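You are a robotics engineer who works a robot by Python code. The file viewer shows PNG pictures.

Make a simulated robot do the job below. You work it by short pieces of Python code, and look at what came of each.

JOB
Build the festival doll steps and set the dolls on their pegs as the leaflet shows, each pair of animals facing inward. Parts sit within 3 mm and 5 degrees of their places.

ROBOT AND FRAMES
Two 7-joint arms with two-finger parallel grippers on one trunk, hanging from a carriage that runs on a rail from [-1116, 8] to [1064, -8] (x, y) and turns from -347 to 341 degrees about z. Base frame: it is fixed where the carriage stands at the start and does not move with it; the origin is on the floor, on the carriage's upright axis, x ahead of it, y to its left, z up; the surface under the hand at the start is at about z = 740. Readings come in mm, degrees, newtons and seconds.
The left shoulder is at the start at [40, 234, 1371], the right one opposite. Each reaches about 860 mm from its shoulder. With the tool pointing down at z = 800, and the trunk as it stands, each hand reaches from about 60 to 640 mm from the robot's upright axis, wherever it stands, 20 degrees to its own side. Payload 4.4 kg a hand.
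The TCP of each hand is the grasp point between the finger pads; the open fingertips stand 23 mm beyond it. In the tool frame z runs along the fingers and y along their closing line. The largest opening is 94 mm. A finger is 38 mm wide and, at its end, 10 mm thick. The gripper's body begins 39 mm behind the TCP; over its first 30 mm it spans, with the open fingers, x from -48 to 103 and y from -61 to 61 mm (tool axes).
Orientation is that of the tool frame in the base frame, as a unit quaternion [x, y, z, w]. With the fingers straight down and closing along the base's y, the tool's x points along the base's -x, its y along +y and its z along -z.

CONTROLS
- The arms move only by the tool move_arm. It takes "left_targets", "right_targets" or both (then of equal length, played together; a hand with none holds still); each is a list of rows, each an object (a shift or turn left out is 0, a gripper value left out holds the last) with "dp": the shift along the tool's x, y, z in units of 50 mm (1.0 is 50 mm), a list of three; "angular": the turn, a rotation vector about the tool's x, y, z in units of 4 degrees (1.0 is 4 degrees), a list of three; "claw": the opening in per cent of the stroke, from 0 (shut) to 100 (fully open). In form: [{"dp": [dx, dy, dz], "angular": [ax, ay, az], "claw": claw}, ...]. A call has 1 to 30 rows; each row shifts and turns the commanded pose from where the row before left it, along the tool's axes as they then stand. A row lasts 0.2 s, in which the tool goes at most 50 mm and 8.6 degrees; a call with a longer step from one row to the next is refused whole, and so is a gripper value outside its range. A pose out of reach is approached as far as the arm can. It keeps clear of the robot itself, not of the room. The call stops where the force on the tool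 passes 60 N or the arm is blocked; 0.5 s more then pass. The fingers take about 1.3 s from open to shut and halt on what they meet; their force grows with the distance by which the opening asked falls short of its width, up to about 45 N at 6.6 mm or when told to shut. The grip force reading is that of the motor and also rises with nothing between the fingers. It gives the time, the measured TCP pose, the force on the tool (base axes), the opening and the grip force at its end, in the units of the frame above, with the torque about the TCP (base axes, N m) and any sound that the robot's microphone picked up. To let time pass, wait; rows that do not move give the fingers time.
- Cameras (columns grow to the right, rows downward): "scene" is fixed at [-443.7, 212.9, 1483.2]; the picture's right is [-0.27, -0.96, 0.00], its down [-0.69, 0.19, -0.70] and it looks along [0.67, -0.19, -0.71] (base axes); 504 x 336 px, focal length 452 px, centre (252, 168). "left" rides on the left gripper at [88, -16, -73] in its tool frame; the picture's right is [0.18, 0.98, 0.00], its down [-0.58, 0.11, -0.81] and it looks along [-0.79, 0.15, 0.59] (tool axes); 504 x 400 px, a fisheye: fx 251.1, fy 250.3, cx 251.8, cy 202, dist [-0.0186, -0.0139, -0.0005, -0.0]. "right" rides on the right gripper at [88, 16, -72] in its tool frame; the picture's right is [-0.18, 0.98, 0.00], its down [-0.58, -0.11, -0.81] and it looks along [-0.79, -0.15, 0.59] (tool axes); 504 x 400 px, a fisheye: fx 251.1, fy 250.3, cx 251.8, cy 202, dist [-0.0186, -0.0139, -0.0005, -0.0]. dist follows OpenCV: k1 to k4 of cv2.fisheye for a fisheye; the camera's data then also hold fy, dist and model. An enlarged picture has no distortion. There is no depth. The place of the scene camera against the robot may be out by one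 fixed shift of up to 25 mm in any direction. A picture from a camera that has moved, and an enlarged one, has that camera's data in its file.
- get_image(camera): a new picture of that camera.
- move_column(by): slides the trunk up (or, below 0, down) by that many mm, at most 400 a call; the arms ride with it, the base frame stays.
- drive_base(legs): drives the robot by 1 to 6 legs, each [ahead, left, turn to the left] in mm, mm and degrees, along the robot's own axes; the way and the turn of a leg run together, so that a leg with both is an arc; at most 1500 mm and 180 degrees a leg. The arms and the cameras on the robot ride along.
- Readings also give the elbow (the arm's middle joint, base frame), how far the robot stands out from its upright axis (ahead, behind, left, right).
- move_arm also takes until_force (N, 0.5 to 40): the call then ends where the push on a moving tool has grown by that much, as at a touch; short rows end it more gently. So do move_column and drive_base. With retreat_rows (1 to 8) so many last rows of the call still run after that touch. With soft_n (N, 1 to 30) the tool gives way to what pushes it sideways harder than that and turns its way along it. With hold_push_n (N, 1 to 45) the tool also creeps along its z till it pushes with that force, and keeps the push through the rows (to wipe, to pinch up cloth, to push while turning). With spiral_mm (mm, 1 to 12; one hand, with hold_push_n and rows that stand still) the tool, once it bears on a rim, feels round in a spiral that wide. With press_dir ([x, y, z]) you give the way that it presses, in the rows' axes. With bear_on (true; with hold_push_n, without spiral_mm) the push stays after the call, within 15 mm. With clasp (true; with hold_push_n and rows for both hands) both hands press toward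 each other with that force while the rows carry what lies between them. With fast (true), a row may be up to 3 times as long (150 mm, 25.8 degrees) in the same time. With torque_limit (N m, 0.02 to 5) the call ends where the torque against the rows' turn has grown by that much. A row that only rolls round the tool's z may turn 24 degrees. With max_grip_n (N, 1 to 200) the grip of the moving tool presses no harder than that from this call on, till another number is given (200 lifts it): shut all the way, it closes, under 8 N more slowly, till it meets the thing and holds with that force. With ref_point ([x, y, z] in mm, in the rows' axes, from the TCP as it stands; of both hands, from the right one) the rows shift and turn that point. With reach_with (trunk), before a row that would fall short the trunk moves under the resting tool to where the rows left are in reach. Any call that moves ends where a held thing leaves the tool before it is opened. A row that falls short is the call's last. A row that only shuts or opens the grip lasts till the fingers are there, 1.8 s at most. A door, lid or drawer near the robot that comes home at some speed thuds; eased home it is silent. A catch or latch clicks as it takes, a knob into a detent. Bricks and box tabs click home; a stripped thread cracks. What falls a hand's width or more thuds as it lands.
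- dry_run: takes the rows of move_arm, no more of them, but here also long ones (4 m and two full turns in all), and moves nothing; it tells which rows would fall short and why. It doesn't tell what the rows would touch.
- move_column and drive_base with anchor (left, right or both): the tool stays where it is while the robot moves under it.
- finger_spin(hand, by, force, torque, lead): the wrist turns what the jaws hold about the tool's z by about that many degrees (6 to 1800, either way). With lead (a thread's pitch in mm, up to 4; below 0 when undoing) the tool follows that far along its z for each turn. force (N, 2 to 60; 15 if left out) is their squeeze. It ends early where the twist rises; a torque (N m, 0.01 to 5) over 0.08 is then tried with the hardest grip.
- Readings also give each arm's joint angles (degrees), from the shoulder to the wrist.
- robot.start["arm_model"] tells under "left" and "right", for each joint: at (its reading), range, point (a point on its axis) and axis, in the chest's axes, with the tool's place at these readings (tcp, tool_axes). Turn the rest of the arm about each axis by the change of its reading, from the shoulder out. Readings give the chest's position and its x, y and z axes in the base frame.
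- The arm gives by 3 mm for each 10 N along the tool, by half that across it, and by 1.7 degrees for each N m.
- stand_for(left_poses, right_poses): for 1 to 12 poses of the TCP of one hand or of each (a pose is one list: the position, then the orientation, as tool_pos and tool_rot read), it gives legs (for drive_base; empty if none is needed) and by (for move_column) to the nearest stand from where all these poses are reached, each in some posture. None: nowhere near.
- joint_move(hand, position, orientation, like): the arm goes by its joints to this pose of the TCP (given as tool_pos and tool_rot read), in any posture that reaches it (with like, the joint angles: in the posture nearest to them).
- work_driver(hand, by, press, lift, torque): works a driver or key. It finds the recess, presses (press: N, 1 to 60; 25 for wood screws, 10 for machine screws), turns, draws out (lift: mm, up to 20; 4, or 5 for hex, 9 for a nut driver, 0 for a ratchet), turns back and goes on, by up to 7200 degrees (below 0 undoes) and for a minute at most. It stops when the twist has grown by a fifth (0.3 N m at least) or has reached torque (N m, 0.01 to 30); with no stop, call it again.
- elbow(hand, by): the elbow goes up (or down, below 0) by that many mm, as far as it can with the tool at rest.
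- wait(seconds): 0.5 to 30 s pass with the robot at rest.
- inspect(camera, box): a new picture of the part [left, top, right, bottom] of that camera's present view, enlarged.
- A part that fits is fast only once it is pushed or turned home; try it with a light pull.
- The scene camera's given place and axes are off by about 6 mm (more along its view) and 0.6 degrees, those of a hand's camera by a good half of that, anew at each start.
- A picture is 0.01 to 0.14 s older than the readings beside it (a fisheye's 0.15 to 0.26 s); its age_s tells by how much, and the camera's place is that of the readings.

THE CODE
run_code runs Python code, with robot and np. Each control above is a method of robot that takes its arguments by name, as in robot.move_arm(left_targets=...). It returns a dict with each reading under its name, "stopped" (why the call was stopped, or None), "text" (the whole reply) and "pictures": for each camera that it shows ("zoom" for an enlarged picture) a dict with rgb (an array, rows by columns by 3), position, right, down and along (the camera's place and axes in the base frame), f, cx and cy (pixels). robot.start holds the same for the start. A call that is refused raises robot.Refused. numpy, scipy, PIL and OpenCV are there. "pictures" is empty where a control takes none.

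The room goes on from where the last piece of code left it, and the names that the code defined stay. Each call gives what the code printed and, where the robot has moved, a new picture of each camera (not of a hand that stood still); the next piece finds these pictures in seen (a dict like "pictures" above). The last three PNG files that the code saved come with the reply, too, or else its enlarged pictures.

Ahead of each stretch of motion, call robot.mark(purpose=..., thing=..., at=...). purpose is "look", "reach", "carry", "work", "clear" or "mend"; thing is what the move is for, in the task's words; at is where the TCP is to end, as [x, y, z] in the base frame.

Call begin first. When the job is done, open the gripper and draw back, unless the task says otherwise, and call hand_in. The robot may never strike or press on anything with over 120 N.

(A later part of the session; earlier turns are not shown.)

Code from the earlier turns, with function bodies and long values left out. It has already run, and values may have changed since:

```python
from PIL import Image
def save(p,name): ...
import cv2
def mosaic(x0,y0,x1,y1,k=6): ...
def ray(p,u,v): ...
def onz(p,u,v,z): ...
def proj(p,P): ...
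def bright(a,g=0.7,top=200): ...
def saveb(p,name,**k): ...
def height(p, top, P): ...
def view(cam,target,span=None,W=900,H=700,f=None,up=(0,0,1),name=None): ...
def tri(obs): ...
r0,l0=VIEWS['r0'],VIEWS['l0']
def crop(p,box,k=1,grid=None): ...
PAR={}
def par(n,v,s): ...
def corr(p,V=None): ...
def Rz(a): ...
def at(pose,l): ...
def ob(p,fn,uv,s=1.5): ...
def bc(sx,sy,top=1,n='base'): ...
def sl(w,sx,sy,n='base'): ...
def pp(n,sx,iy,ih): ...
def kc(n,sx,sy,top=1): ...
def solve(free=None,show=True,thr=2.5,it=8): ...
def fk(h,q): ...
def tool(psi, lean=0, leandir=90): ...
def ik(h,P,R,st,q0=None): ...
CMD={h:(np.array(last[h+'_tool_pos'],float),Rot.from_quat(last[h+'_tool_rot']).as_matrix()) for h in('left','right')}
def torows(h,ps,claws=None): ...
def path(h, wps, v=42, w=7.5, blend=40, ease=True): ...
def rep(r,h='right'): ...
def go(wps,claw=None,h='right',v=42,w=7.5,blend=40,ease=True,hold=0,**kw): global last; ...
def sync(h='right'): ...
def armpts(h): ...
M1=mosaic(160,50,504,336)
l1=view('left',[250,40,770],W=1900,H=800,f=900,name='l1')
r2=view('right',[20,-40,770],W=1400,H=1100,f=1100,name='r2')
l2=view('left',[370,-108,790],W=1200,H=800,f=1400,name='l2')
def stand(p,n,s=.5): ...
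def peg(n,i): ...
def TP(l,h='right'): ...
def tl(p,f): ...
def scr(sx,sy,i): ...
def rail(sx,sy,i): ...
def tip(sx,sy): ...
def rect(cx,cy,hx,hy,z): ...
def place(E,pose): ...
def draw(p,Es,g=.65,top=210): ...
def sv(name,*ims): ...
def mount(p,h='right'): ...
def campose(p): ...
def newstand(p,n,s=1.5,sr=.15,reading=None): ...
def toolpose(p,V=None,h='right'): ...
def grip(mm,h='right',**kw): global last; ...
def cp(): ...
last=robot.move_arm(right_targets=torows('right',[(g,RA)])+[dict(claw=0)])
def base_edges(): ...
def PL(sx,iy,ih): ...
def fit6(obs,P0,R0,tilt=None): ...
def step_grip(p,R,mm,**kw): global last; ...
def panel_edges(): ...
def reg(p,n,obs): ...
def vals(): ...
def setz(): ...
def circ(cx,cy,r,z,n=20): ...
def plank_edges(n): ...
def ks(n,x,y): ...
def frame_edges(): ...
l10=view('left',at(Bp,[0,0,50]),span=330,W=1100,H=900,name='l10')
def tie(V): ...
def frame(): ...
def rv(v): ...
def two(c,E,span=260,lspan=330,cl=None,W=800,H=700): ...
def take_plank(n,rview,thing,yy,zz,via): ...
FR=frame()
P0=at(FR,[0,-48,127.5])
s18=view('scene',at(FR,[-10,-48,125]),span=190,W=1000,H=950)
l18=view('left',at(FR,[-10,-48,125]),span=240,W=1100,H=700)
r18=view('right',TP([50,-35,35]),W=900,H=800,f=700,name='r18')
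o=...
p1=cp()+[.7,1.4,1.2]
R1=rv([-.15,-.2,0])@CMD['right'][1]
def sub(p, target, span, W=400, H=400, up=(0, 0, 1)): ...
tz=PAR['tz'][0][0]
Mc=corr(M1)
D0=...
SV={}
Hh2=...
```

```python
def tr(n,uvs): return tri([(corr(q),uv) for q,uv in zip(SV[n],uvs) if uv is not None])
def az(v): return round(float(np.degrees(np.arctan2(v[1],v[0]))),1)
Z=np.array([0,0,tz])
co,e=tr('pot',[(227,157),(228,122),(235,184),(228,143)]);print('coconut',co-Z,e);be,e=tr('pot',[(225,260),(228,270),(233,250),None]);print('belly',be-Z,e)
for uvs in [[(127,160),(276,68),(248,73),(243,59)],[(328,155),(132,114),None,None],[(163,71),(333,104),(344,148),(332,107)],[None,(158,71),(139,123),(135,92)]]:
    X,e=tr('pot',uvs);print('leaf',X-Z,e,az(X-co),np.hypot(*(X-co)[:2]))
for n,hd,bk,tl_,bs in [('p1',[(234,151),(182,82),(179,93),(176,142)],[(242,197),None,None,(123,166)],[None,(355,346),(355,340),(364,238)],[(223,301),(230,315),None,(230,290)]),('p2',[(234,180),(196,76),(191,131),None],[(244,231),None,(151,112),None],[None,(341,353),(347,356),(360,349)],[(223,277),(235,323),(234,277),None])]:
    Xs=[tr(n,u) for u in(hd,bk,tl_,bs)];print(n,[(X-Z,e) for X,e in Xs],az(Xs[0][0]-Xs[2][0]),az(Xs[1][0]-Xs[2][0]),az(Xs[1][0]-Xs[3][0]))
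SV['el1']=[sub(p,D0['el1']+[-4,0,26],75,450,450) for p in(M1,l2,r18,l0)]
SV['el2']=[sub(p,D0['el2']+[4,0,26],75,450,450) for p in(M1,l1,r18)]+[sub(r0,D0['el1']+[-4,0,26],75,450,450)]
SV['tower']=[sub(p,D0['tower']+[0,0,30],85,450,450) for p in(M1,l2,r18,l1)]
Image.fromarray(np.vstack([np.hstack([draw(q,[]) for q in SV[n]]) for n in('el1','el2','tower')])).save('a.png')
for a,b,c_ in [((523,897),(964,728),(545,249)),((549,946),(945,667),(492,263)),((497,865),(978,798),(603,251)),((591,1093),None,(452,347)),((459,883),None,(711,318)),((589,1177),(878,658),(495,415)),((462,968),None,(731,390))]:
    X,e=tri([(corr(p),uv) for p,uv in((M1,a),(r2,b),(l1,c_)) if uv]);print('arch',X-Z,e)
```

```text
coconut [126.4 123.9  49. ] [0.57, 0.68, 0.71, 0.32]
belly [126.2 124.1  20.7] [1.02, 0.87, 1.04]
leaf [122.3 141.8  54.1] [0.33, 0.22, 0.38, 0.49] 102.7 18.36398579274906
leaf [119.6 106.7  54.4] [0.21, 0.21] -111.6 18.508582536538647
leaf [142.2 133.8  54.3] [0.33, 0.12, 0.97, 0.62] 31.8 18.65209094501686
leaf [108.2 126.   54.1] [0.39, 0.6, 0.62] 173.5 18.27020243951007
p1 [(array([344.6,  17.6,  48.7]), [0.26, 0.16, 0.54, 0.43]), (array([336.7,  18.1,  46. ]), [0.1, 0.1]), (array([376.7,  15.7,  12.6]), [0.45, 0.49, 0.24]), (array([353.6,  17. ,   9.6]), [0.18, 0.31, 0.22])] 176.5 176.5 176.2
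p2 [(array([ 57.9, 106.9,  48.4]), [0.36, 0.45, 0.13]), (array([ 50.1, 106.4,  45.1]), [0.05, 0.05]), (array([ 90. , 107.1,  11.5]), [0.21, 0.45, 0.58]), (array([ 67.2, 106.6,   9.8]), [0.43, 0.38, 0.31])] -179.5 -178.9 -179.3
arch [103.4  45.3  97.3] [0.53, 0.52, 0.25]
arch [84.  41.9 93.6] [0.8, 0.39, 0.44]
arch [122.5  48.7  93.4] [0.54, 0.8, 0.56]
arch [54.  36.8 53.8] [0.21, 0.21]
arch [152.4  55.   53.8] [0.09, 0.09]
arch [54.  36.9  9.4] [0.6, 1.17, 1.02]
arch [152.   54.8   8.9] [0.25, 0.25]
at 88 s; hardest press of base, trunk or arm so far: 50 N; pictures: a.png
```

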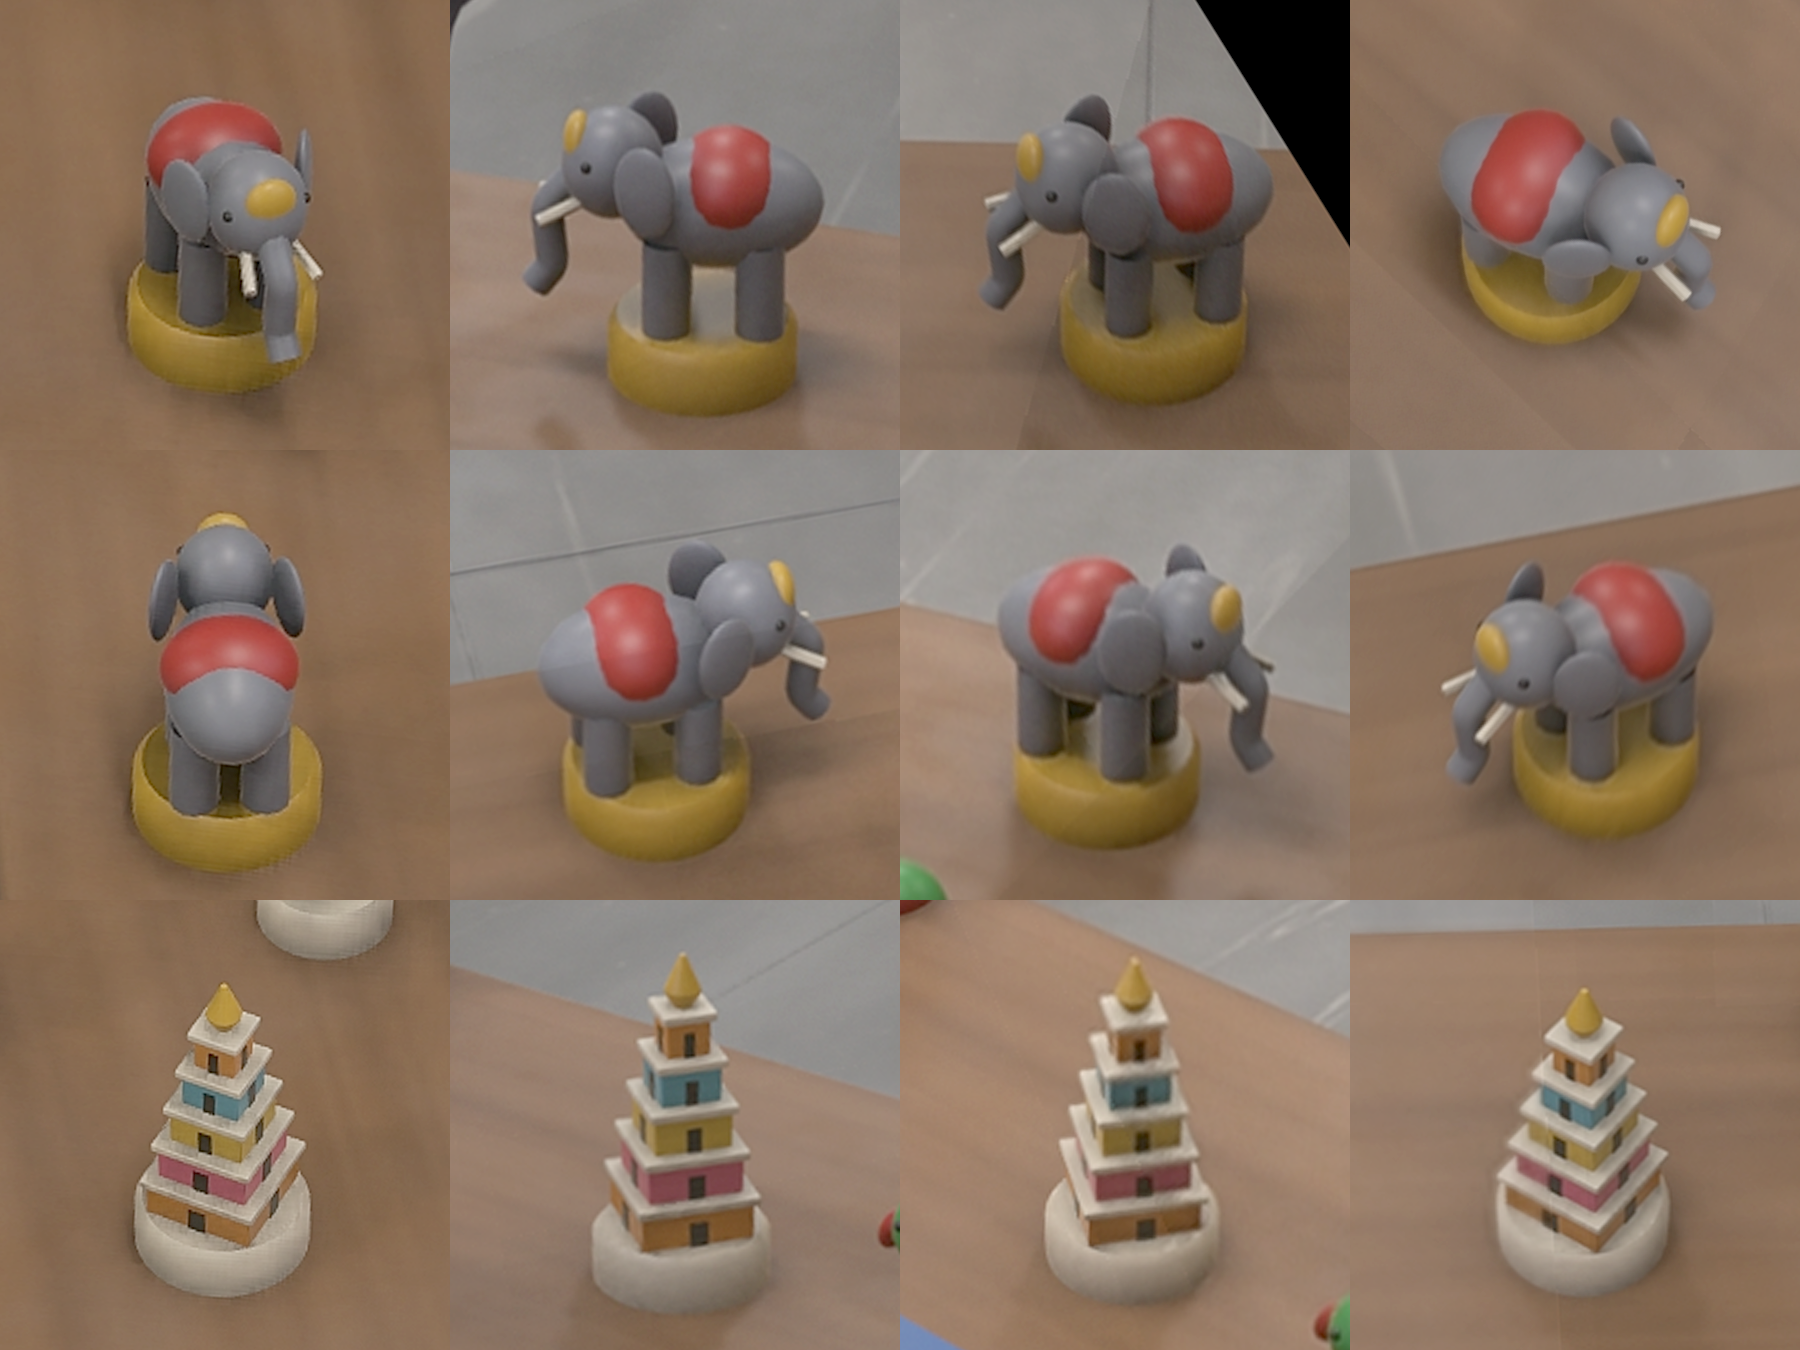

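```python
for n,pt,bs,tk in [('el1',[(270,199),(125,131),(130,156),(323,221)],[(222,296),(253,313),(254,310),(199,250)],[(284,352),(89,284),(94,298),(352,292)]),('el2',[(223,74),(331,132),(326,158)],[(227,320),(206,310),(207,303)],[None,(368,257),(357,310)])]:
    Xs=[tr(n,u) for u in(pt,bs,tk)];print(n,[(X-Z,e) for X,e in Xs],az(Xs[0][0]-Xs[1][0]),az(Xs[2][0]-Xs[1][0]))
tp,e=tr('tower',[(224,83),(233,53),(234,58),(234,89)]);print(tp-Z,e)
for uvs in [[(251,306),(155,259),(160,241),(148,294)],[(305,243),(184,316),(184,316),(246,327)],[None,(310,296),(308,297),(319,255)]]:
    X,e=tr('tower',uvs);print(X-Z,e,az(X-tp),np.hypot(*(X-tp)[:2]))
rng=np.random.default_rng(0)
def ell(c,r,pitch=0,n=150):
    v=rng.normal(size=(n,3));v/=np.linalg.norm(v,axis=1)[:,None];return (v*r)@rv([0,pitch,0]).T+c
def cyl(r,z0,z1,c=(0,0)):
    a=np.linspace(0,2*np.pi,24,endpoint=False);return np.concatenate([np.c_[c[0]+r*np.cos(a),c[1]+r*np.sin(a),np.full(24,z)] for z in np.linspace(z0,z1,max(2,int((z1-z0)/4)))])
def boxp(lo,hi,s=4): return np.stack(np.meshgrid(*[np.linspace(a,b,max(2,int((b-a)/s)+1)) for a,b in zip(lo,hi)]),-1).reshape(-1,3)
SH=dict(parrot=np.concatenate([cyl(14,0,10),ell([9,0,48.5],7),ell([16.5,0,46],3),ell([0,0,33],[8,7.5,14],28),ell([-3,7,31],[5,2,11],35),ell([-3,-7,31],[5,2,11],35),ell([-15,0,19],[3,1.5,11.5],50)]),
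 el=np.concatenate([cyl(16,0,10),ell([-2,0,33],[18,11.5,10.5]),ell([15,0,39],[8.5,8,9]),ell([10,10.5,38],[5,2.5,7]),ell([10,-10.5,38],[5,2.5,7]),ell([27,0,25],[4,3,11]),ell([26,5,30],2),ell([26,-5,30],2)]),
 pot=np.concatenate([cyl(15,0,10),cyl(16,18,25),ell([0,0,49],[8.5,8.5,11])]+[ell([13,0,46],[1,4,10],30)@Rz(72*i).T for i in range(5)]),
 tower=np.concatenate([cyl(17,0,10)]+[boxp([-w,-w,z-7],[w,w,z]) for w,z in[(11.5,19),(10,28),(8.2,37),(6.6,46),(5,55)]]+[ell([0,0,60],[3,3,5])]),
 arch=np.concatenate([cyl(15,0,10,(s*50,0)) for s in(1,-1)]+[cyl(4.5,10,54,(s*50,0)) for s in(1,-1)]+[ell([50*np.cos(a),0,54+43.5*np.sin(a)],6.4 if i%3==0 else 4.5,n=50) for i,a in enumerate(np.linspace(0,np.pi,25))]))
def frame_pts():
    P=[boxp([-130,-88,-19],[130,88,0],8)]+[boxp([-120,y-23,z-8],[120,y+23,z]) for y,z in[(52,43.5),(2,85.5),(-48,127.5)]]
    return place(np.concatenate(P),frame())
def gboxes(gap):
    h=gap/2;B={'f+':([-19,h,-26],[19,h+10,23]),'f-':([-19,-h-10,-26],[19,-h,23]),'c+':([-21,h+2,-39],[21,h+14,2]),'c-':([-21,-h-14,-39],[21,-h-2,2]),'rail':([-28,-47,-59],[28,47,-39]),'body':([-28,-49,-98],[28,49,-58]),'box':([-48,-18,-98],[-26,18,-48]),'cam':([68,-3,-93],[108,35,-51]),'arm':([30,0,-115],[88,22,-75]),'wrist':([-45,-45,-210],[45,45,-97])}
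    return B
def clear(T,R,gap,pts,skip=()):
    L=(pts-T)@R;out={}
    for k,(lo,hi) in gboxes(gap).items():
        if k in skip: continue
        d=np.maximum(np.array(lo)-L,L-np.array(hi));out[k]=(np.linalg.norm(np.maximum(d,0),axis=1)+np.minimum(d.max(1),0)).min()
    k=min(out,key=out.get);return k,round(float(out[k]),1)
def grasp(pose,azim,beta,hc=2.,inner=4.):
    # plinth at pose; wrist leans by beta toward azim; camera on the upper side
    R=tool(azim+180,beta,azim);u=Rz(azim)[:,0];return pose[:3]+inner*u+[0,0,hc]-R@[-19,0,23],R
DP=dict(pot=np.array([126.3,124,tz,175.5]),arch=np.array([103.2,45.7,tz,10.4]),p1=np.array([353.5,17,tz,176.5]),p2=np.array([66.9,106.8,tz,180.7]),el1=np.array([453.8,88.8,tz,195]),el2=np.array([337,107,tz,-5]),tower=np.r_[tp[:2],tz,50])
KIND=dict(pot='pot',arch='arch',p1='parrot',p2='parrot',el1='el',el2='el',tower='tower')
def goals():
    F=frame();return {n:np.r_[at(F,l),F[3]+y] for n,(l,y) in dict(pot=([0,-48,127.5],180),arch=([0,-48,127.5],0),p1=([32,2,85.5],180),p2=([-32,2,85.5],0),el1=([58,52,43.5],180),el2=([-58,52,43.5],0),tower=([0,52,43.5],0)).items()}
GO=goals();FP=frame_pts()
def world(done,but): return {**{n:place(SH[KIND[n]],(GO if n in done else DP)[n]) for n in DP if n!=but},'frame':FP}
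def test(n,done,rel,beta,gap,gap2,**k):
    s=f'{n} rel {rel} beta {beta}: '
    for P,gp in((DP[n],gap2+6),(GO[n],gap2)):
        T,R=grasp(P,P[3]+rel,beta,**k);w={m:clear(T,R,gp,p) for m,p in world(done,n).items()};m=min(w,key=lambda m:w[m][1]);s+=f'{m} {w[m]} | '
    own=place(SH[KIND[n]][SH[KIND[n]][:,2]>(26 if n=='pot' else 10.5)],P);print(s,'own',clear(T,R,gap,own))
for b in(35,42,50): test('pot',[],180,b,32,44)
for rel in(20,25,30):
    for b in(35,42,48):
        test('p1',['pot','arch'],180+rel,b,28,36);test('p2',['pot','arch','p1'],180-rel,b,28,36)
```

```text
el1 [(array([434. ,  83.4,  43.9]), [0.45, 0.12, 0.45, 0.2]), (array([454. ,  89.4,   7.7]), [1.12, 1.55, 1.08, 0.77]), (array([427.8,  81.1,  15.6]), [0.12, 0.33, 0.33, 0.28])] -163.2 -162.4
el2 [(array([358.1, 105.7,  44.3]), [0.07, 0.6, 0.54]), (array([337.1, 107.1,   7.8]), [0.34, 0.4, 0.68]), (array([365. , 104. ,  16.8]), [0.79, 0.79])] -3.9 -6.4
[267.   55.5  65.9] [0.09, 0.43, 0.91, 0.48]
[251.6  51.5  20. ] [1.61, 0.37, 1.59, 3.38] -165.4 15.913145082461574
[268.7  38.9  19.2] [0.07, 0.85, 0.67, 0.24] -84.2 16.72168272756153
[283.9  57.   19.9] [0.18, 0.94, 0.8] 4.9 16.926310320921118
pot rel 180 beta 35: p2 ('f-', 12.7) | frame ('f+', 2.0) |  own ('f+', -1.3)
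pot rel 180 beta 42: arch ('rail', 14.8) | frame ('f+', 2.0) |  own ('f-', -0.4)
pot rel 180 beta 50: arch ('rail', 14.8) | frame ('f+', 2.0) |  own ('f-', 1.2)
p1 rel 200 beta 35: frame ('f-', 3.8) | frame ('c-', -5.3) |  own ('f-', 3.2)
p2 rel 160 beta 35: tower ('wrist', 102.3) | frame ('c+', -5.3) |  own ('f+', 3.2)
p1 rel 200 beta 42: frame ('f-', 5.0) | frame ('f-', -4.0) |  own ('f-', 3.2)
p2 rel 160 beta 42: tower ('wrist', 81.1) | frame ('f+', -4.0) |  own ('f+', 3.2)
p1 rel 200 beta 48: frame ('f-', 6.5) | frame ('f-', -2.8) |  own ('f-', 3.2)
p2 rel 160 beta 48: tower ('wrist', 61.7) | frame ('f+', -2.8) |  own ('f+', 3.2)
p1 rel 205 beta 35: frame ('f-', 3.0) | frame ('c-', -5.0) |  own ('f-', 2.8)
p2 rel 155 beta 35: tower ('wrist', 100.4) | arch ('cam', -7.6) |  own ('f+', 2.7)
p1 rel 205 beta 42: frame ('f-', 4.8) | frame ('f-', -3.5) |  own ('f-', 2.8)
p2 rel 155 beta 42: tower ('wrist', 79.4) | frame ('f+', -3.5) |  own ('f+', 2.7)
p1 rel 205 beta 48: frame ('f-', 5.9) | frame ('f-', -3.5) |  own ('f-', 2.8)
p2 rel 155 beta 48: tower ('wrist', 60.2) | frame ('f+', -3.5) |  own ('f+', 2.7)
p1 rel 210 beta 35: frame ('f-', 2.0) | frame ('c-', -4.6) |  own ('f-', 2.4)
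p2 rel 150 beta 35: tower ('wrist', 97.5) | arch ('cam', -7.8) |  own ('f+', 2.3)
p1 rel 210 beta 42: frame ('f-', 4.5) | frame ('f-', -3.6) |  own ('f-', 2.4)
p2 rel 150 beta 42: tower ('wrist', 77.0) | frame ('f+', -3.6) |  own ('f+', 2.3)
p1 rel 210 beta 48: el1 ('box', 4.7) | frame ('f-', -2.6) |  own ('f-', 2.4)
p2 rel 150 beta 48: tower ('wrist', 58.1) | frame ('f+', -2.6) |  own ('f+', 2.3)
at 88 s; hardest press of base, trunk or arm so far: 50 N; pictures: none, as the robot has not moved
```

```python
DP['el1']=np.array([454,89.2,tz,197]);DP['el2']=np.array([337.2,107.1,tz,-4.8]);DP['tower'][3]=50.3
CMD['right']=(np.array([366.7,-158.6,902.3]),rv([.1,.3,-.15])@CMD['right'][1])
Tg,Rg=grasp(DP['pot'],DP['pot'][3]+180,50,hc=3,inner=2);u=Rz(DP['pot'][3]+180)[:,0]
wp=[(cp()+[0,0,50],None),([285,-10,955],tool(88,15,-20)),(Tg+u*45+[0,0,95],Rg),(Tg+u*10+[0,0,25],Rg)]
ps=path('right',wp,w=8.4,blend=[10,60,30]);print(len(ps),Tg)
W=world([],None);allp=np.concatenate(list(W.values()));print([clear(T,R,54,allp)[1] for T,R in ps])
dr=robot.dry_run(right_targets=torows('right',ps[::-2][::-1]+[(Tg,Rg)]));print(dr['text'])
T2,R2=grasp(GO['pot'],GO['pot'][3]+180,50,hc=3,inner=2)
for T,R in((Tg,Rg),(T2,R2),(T2+[0,0,50],R2)): print(ik('right',T,R,(616,214.6,0)))
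```

```text
27 [133.7 123.4 771.6]
[6.2, 32.2, 42.5, 41.7, 41.0, 40.6, 40.5, 44.7, 54.1, 66.6, 80.6, 84.4, 90.8, 99.7, 106.9, 94.1, 80.7, 72.3, 71.0, 73.0, 61.3, 50.8, 42.3, 35.2, 23.3, 12.0, 9.7]
every row is in reach
(array([ 18. ,  48.8, -85.4,  91.7, -21. , -73.7, -48.4]), np.float64(0.00543421758780981), array([ 231.1,  336.3, 1113.7]))
(array([  10. ,    8.3,  -76.6,  104.9,  -38.6, -112. ,  -83.1]), np.float64(0.004580594433393673), array([ 377.1,  149. , 1002. ]))
(array([   3.5,    5. ,  -68.5,  112.5,  -48.2, -112. ,  -96.9]), np.float64(0.004704461183462312), array([419.7, 154. , 995.9]))
at 88 s; hardest press of base, trunk or arm so far: 50 N; pictures: scene
```

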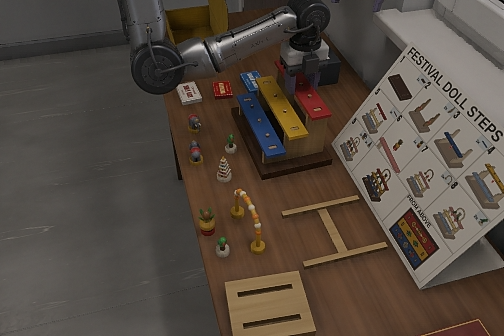

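```python
robot.mark(purpose='clear',thing='red plank',at=wp[0][0].tolist())
grip(54)
robot.mark(purpose='reach',thing='pot doll',at=Tg.tolist())
go(wp[:-1]+[(Tg+[0,0,1],Rg)],w=8.4,blend=[10,60,30])
def doll_edges(n):
    k=KIND[n]
    if k=='pot': return np.concatenate([circ(0,0,15,0),circ(0,0,16,21),circ(0,0,8.3,49)]+[np.array([[Rz(72*i)@[8,0,40],Rz(72*i)@[18.5,0,54.2]]]) for i in range(5)])
    if k=='parrot': return np.concatenate([circ(0,0,14,0),circ(0,0,14,10),circ(9,0,6.8,48.6),[[[9,0,48.6],[19,0,45]],[[-8,0,26],[-23,0,12.2]]]])
    if k=='el': return np.concatenate([circ(0,0,16,0),circ(0,0,16,10),circ(15,0,8,39),[[[-20,0,33],[21,0,44]],[[21,0,44],[27.7,0,16]]]])
    if k=='tower': return np.concatenate([circ(0,0,17,0),circ(0,0,17,10),rect(0,0,11.7,11.7,19.6),[[[0,0,55],[0,0,66]]]])
    if k=='arch': return np.concatenate([circ(s*50,0,15,z) for s in(1,-1) for z in(0,10)]+[circ(50*np.cos(a),0,6.3,54+43.3*np.sin(a)) for a in np.linspace(0,np.pi,9)])
def hv(name,target,span=90,W=700,H=700):
    p=view('right',target,span=span,W=W,H=H,up=-CMD['right'][1][:,2],name=name);newstand(p,name,1);return p
r19=hv('r19',DP['pot'][:3]+[0,0,25]);s19=view('scene',DP['pot'][:3]+[0,0,35],span=130,W=700,H=700)
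E=[place(doll_edges('pot'),DP['pot'])];sv('a.png',draw(r19,E),draw(s19,E));print(toolpose(r19)[0]-cp())
```

```text
t 89.2 pos [ 367.2 -158.2  903.4] cmd [ 366.7 -158.6  902.3] rot err [-0.17 -0.45 -0.01] F [0.3, 0.3, -1.0] Tq [0.03, 0.01, -0.04] gap 53.9 0.2 stop None
   q [9.1, 11.3, -54.5, 110.5, 14.8, -105.9, 91.2] elbow [358.1, 161.5, 1005.1] ["right joints allow a turn about the tool's z of: [100.0, -330.0]", 'hardest press of base, trunk or arm so far: 50 N', 'stops so far: 1']
t 94.9 pos [134.1 122.5 769.8] cmd [133.7 123.4 772.6] rot err [-0.3  -0.04  0.34] F [1.1, -0.7, 2.1] Tq [-0.09, -0.04, -0.01] gap 54.0 0.0 stop None
   q [41.3, 45.0, -121.5, 91.5, -9.9, -78.1, -29.1] elbow [167.4, 268.3, 1144.6] ["right joints allow a turn about the tool's z of: [320.0, -160.0]", 'hardest press of base, trunk or arm so far: 50 N', 'stops so far: 1']
[ 0.7 -0.6 -3. ]
at 95 s; hardest press of base, trunk or arm so far: 50 N; pictures: scene, right, a.png
```

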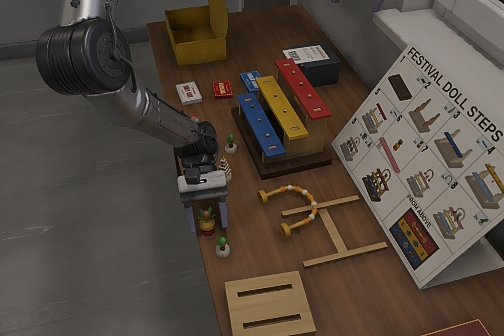

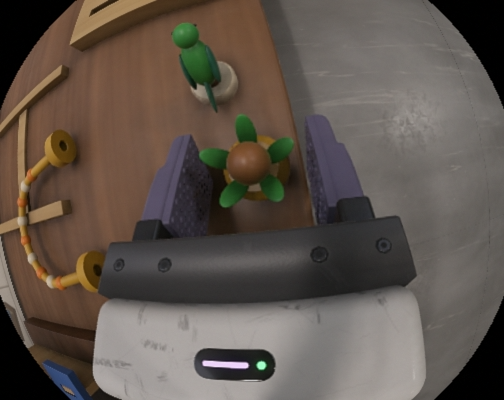

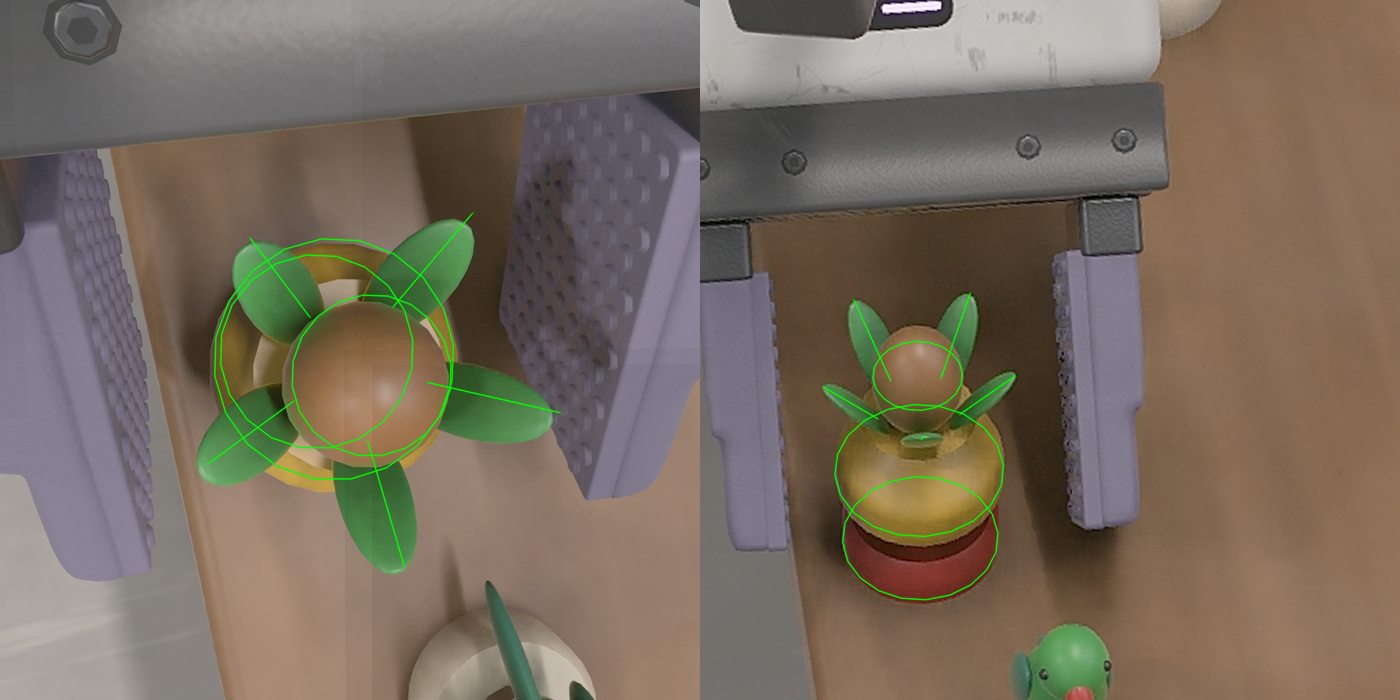

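```python
def gedges(T,R,gap):
    E=[]
    for lo,hi in gboxes(gap).values():
        c=np.array([[x,y,z] for x in(lo[0],hi[0]) for y in(lo[1],hi[1]) for z in(lo[2],hi[2])],float)@R.T+T
        E+=[(c[i],c[j]) for i in range(8) for j in range(i+1,8) if (i^j) in(1,2,4)]
    return np.array(E)
s20=view('scene',[220,-10,830],span=520,W=1300,H=1050,name='s20')
F=frame();PE=[place(plank_edges(n),np.r_[at(F,[0,y,z]),F[3]]) for n,y,z in[('B',52,43.5),('Y',2,85.5),('R',-48,127.5)]]
l20=view('left',[230,30,800],span=420,W=800,H=1050,name='l20');l20['stand']='m_l16'
sv('a.png',draw(s20,[gedges(*toolpose(r19),54),np.concatenate(PE)]),draw(l20,[gedges(*toolpose(r19),54),np.concatenate(PE)]))
r20=view('right',[110,-50,752],span=190,W=1100,H=700,name='r20');r20['stand']='n_r19';sv('b.png',draw(r20,[]))
```

```text
at 95 s; hardest press of base, trunk or arm so far: 50 N; pictures: b.png
```

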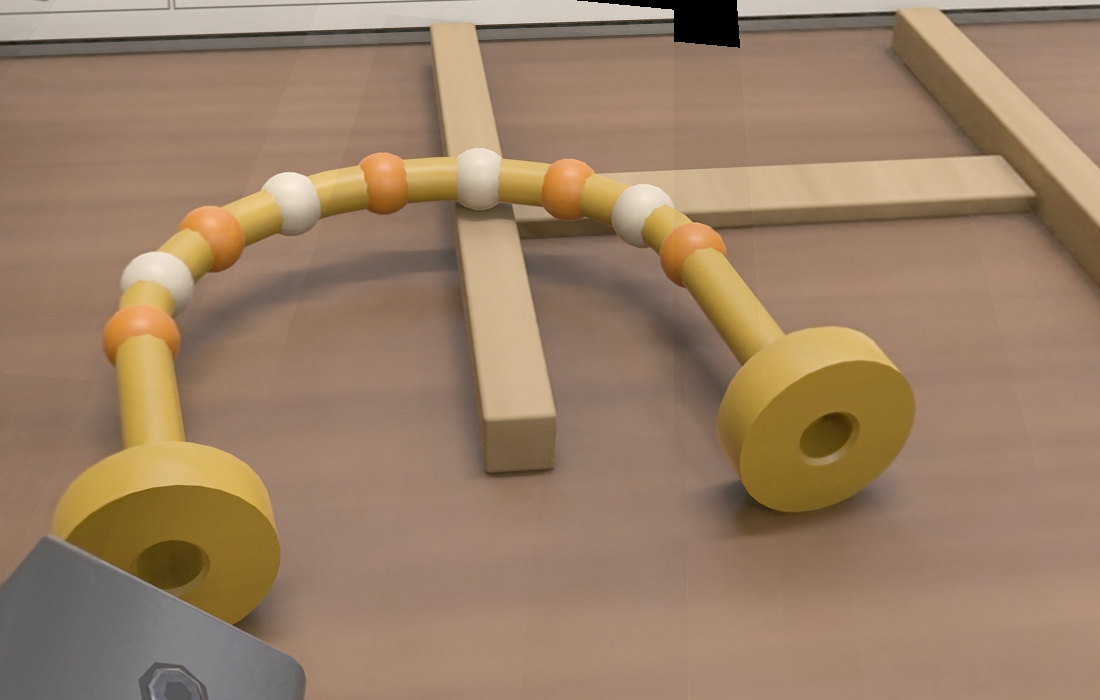

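View /workdir/runs/start0/a.png

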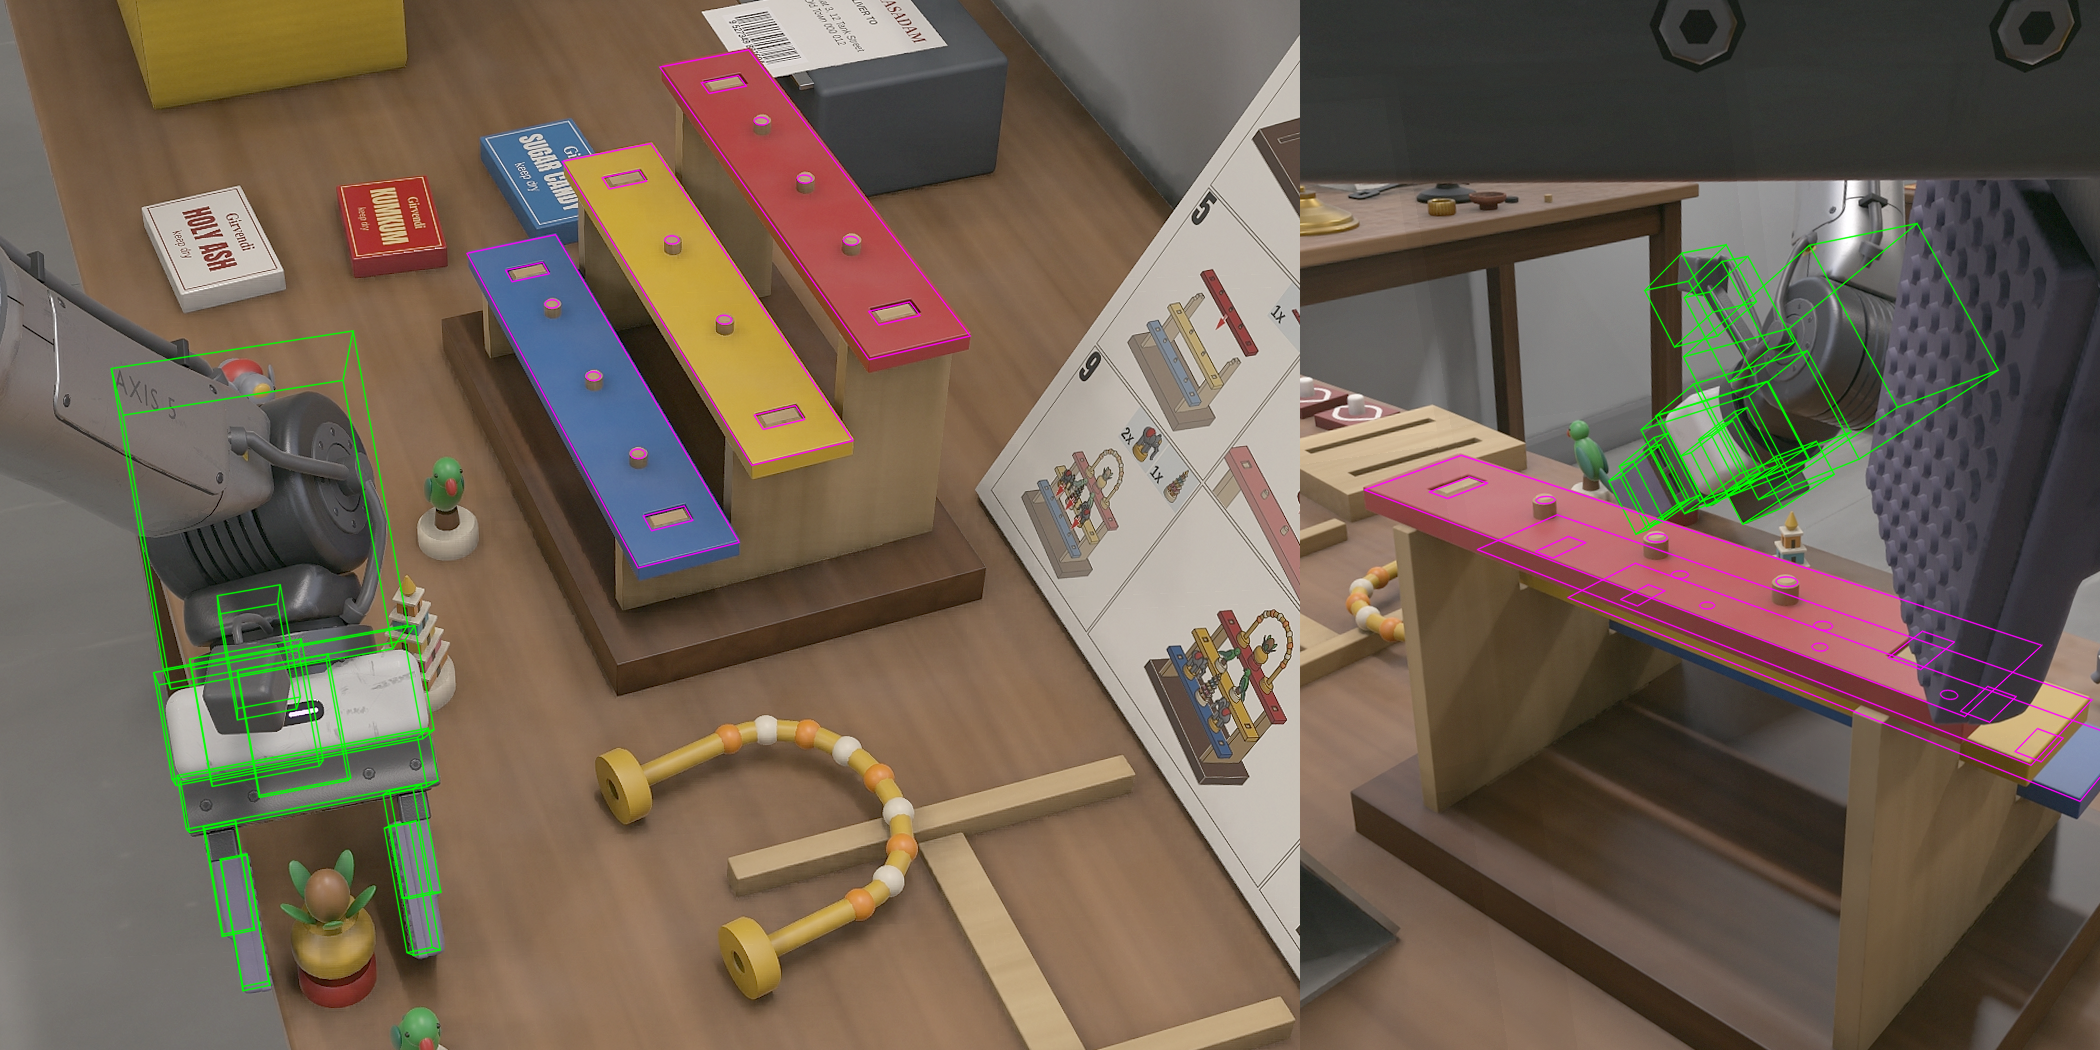

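```python
step_grip(cp()+[0,.8,1.5],None,0,max_grip_n=22)
g=cp();T2,R2=grasp(GO['pot'],GO['pot'][3]+180,50,hc=3,inner=2)
wp=[(g+[0,0,110],None),([250,0,975],R2),(T2+[0,0,60],R2),(T2+[0,0,17],R2)]
dr=robot.dry_run(right_targets=torows('right',path('right',wp,blend=30)));print(dr['text'])
if 28<last['right_finger_gap']<34 and 'every row' in dr['text']:
    robot.mark(purpose='carry',thing='pot doll',at=T2.tolist())
    go(wp,blend=30,v=36)
    r21=hv('r21',GO['pot'][:3]+[-20,20,0],span=170,W=900,H=800);s21=view('scene',GO['pot'][:3]+[0,0,30],span=110,W=600,H=800);l21=view('left',GO['pot'][:3]+[-20,0,25],span=130,W=650,H=800);l21['stand']='m_l16'
    E=[place(doll_edges('pot'),GO['pot']+[0,0,15,0]),np.concatenate(PE)];sv('a.png',draw(r21,E),draw(s21,E),draw(l21,E));print(toolpose(r21)[0]-cp())
```

```text
t 96.6 pos [133.9 123.7 771.7] cmd [133.7 124.2 774.1] rot err [ 0.21 -0.31  0.1 ] F [0.2, 0.0, 0.3] Tq [0.03, 0.01, -0.01] gap 30.6 18.7 stop None
   q [41.5, 45.3, -121.6, 92.0, -9.6, -78.4, -29.7] elbow [164.7, 267.9, 1149.8] ["right joints allow a turn about the tool's z of: [320.0, -160.0]", 'hardest press of base, trunk or arm so far: 50 N', 'stops so far: 1']
every row is in reach
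t 100.9 pos [ 374.  -157.5  937.6] cmd [ 374.2 -157.5  935.5] rot err [-0.15 -0.31  0.16] F [0.3, -0.2, -0.7] Tq [0.02, 0.01, -0.03] gap 30.6 18.6 stop None
   q [-4.7, 2.9, -61.4, 108.9, -53.8, -101.6, -98.5] elbow [466.3, 167.5, 992.8] ["right joints allow a turn about the tool's z of: [120.0, -80.0]", 'hardest press of base, trunk or arm so far: 50 N', 'stops so far: 1']
[0.5 0.6 2.5]
at 101 s; hardest press of base, trunk or arm so far: 50 N; pictures: scene, right
```

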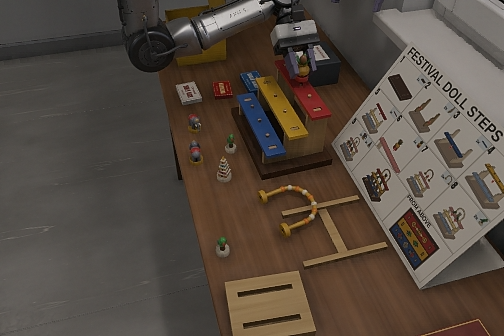

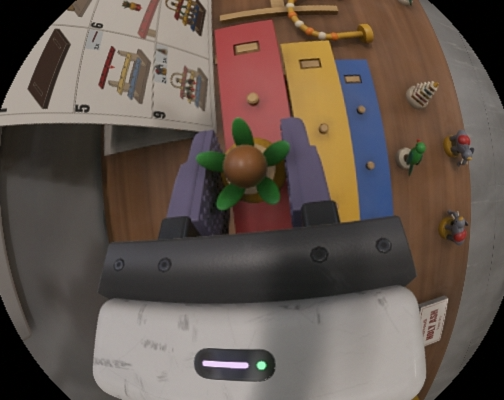

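View /workdir/runs/start0/a.png

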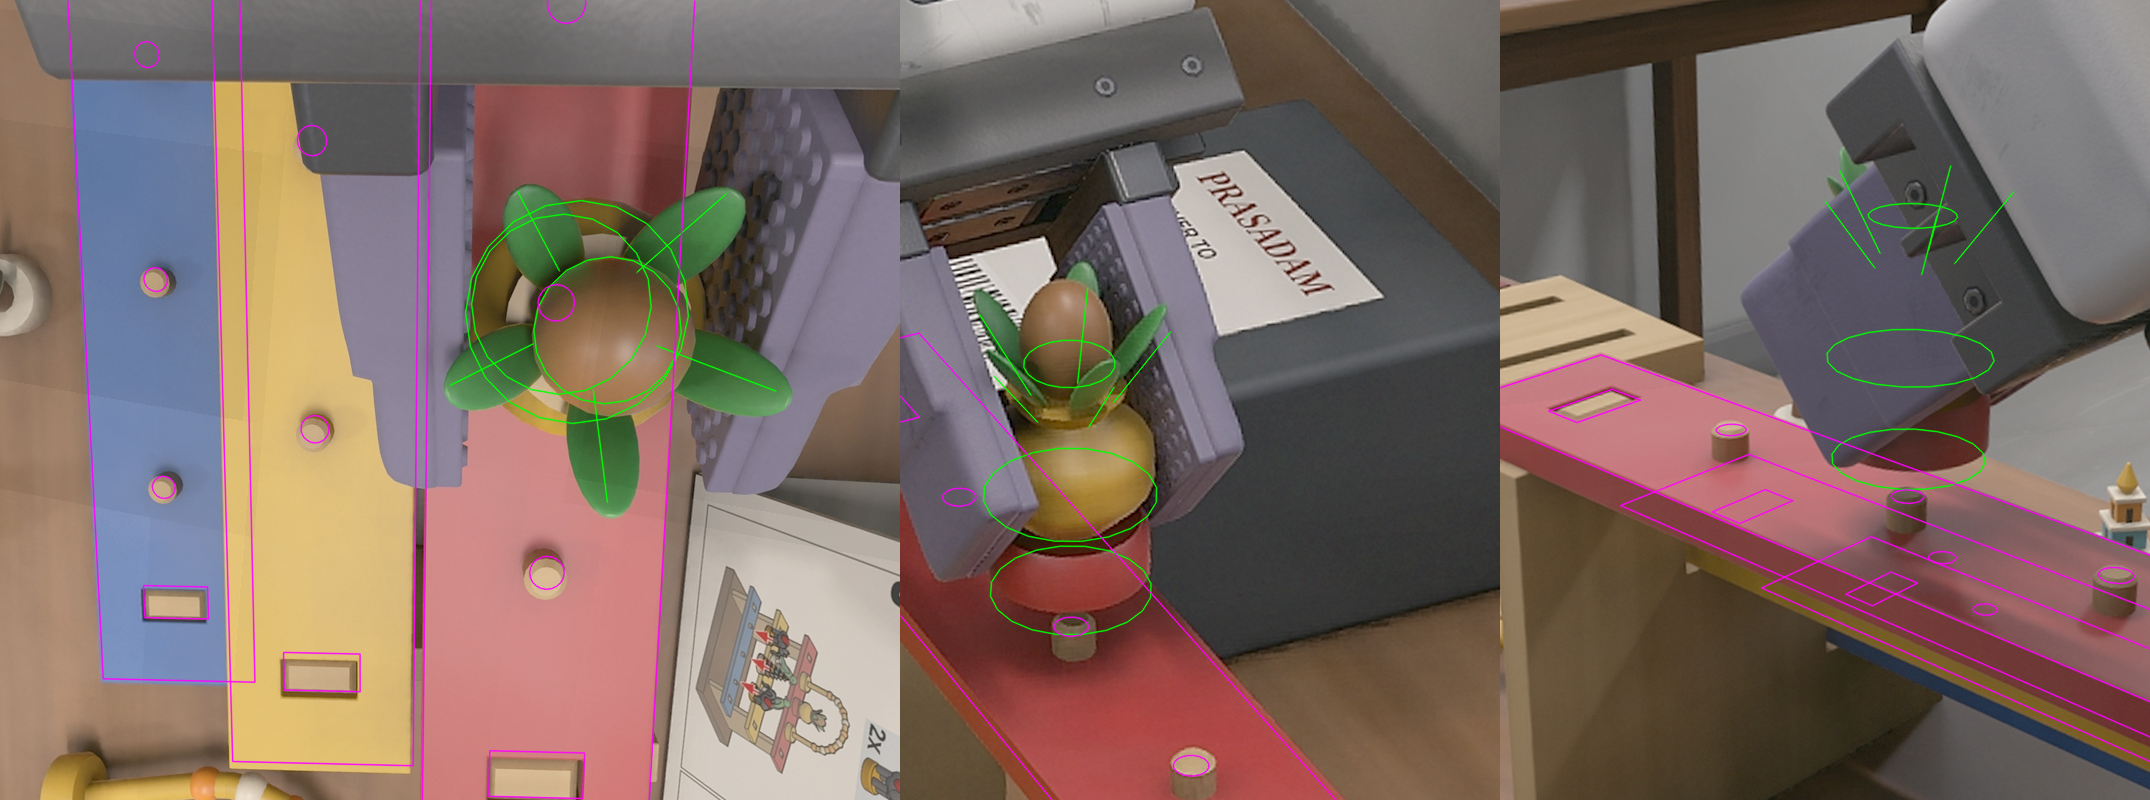

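```python
a,e=tri([(corr(s21),(171,566)),(corr(l21),(413,441))]);b,e2=tri([(corr(s21),(173,623)),(corr(l21),(406,495))]);print(a,e,b,e2,a-b,GO['pot'])
print(tri([(corr(s21),(165,335)),(corr(r21),(614,335))]),tri([(corr(s21),(168,470)),(corr(r21),(586,319))]),tri([(corr(s21),(294,761)),(corr(r21),(545,580)),(corr(l21),(230,429))]))
```

```text
[ 368.4 -158.3  905.4] [0.12, 0.12] [ 367.  -158.2  893.5] [0.07, 0.07] [ 1.4 -0.1 11.9] [ 366.8 -157.7  886.1  181.7]
(array([ 367. , -157.2,  956.3]), [0.23, 0.23]) (array([ 366.8, -157.8,  927.5]), [0.53, 0.53]) (array([ 316.4, -159.2,  893.6]), [0.6, 0.63, 0.66])
at 101 s; hardest press of base, trunk or arm so far: 50 N; pictures: none, as the robot has not moved
```

```python
p1=cp()+[-1,0,-3]
robot.mark(purpose='carry',thing='pot doll',at=T2.tolist())
go([(p1,None),(p1+[0,0,-19],None)],v=3.2,blend=0,ease=False,until_force=5)
s22=view('scene',GO['pot'][:3]+[0,0,25],span=100,W=600,H=600);l22=view('left',GO['pot'][:3]+[-10,0,20],span=110,W=600,H=600);l22['stand']='m_l16'
E=[place(doll_edges('pot'),GO['pot']),np.concatenate(PE)];sv('a.png',draw(s22,E),draw(l22,E))
```

```text
t 102.9 pos [ 372.1 -157.6  919.7] cmd [ 373.2 -157.5  913.5] rot err [-0.15 -0.31  0.16] F [-0.6, -0.4, 0.8] Tq [0.03, 0.03, 0.03] gap 30.6 18.7 stop stopped in row 7 (right hand): the force on the tool changed by as much as was asked; the commanded pose now lies on the row's line, as far along as the tool got
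   q [-7.3, 1.7, -58.3, 106.1, -55.5, -96.7, -98.2] elbow [483.7, 168.6, 992.7] ["right joints allow a turn about the tool's z of: [110.0, -90.0]", 'hardest press of base, trunk or arm so far: 50 N', 'stops so far: 1', "stopped in row 7 (right hand): the force on the tool changed by as much as was asked; the commanded pose now lies on the row's line, as far along as the tool got"]
at 103 s; hardest press of base, trunk or arm so far: 50 N; pictures: scene, right, a.png
```

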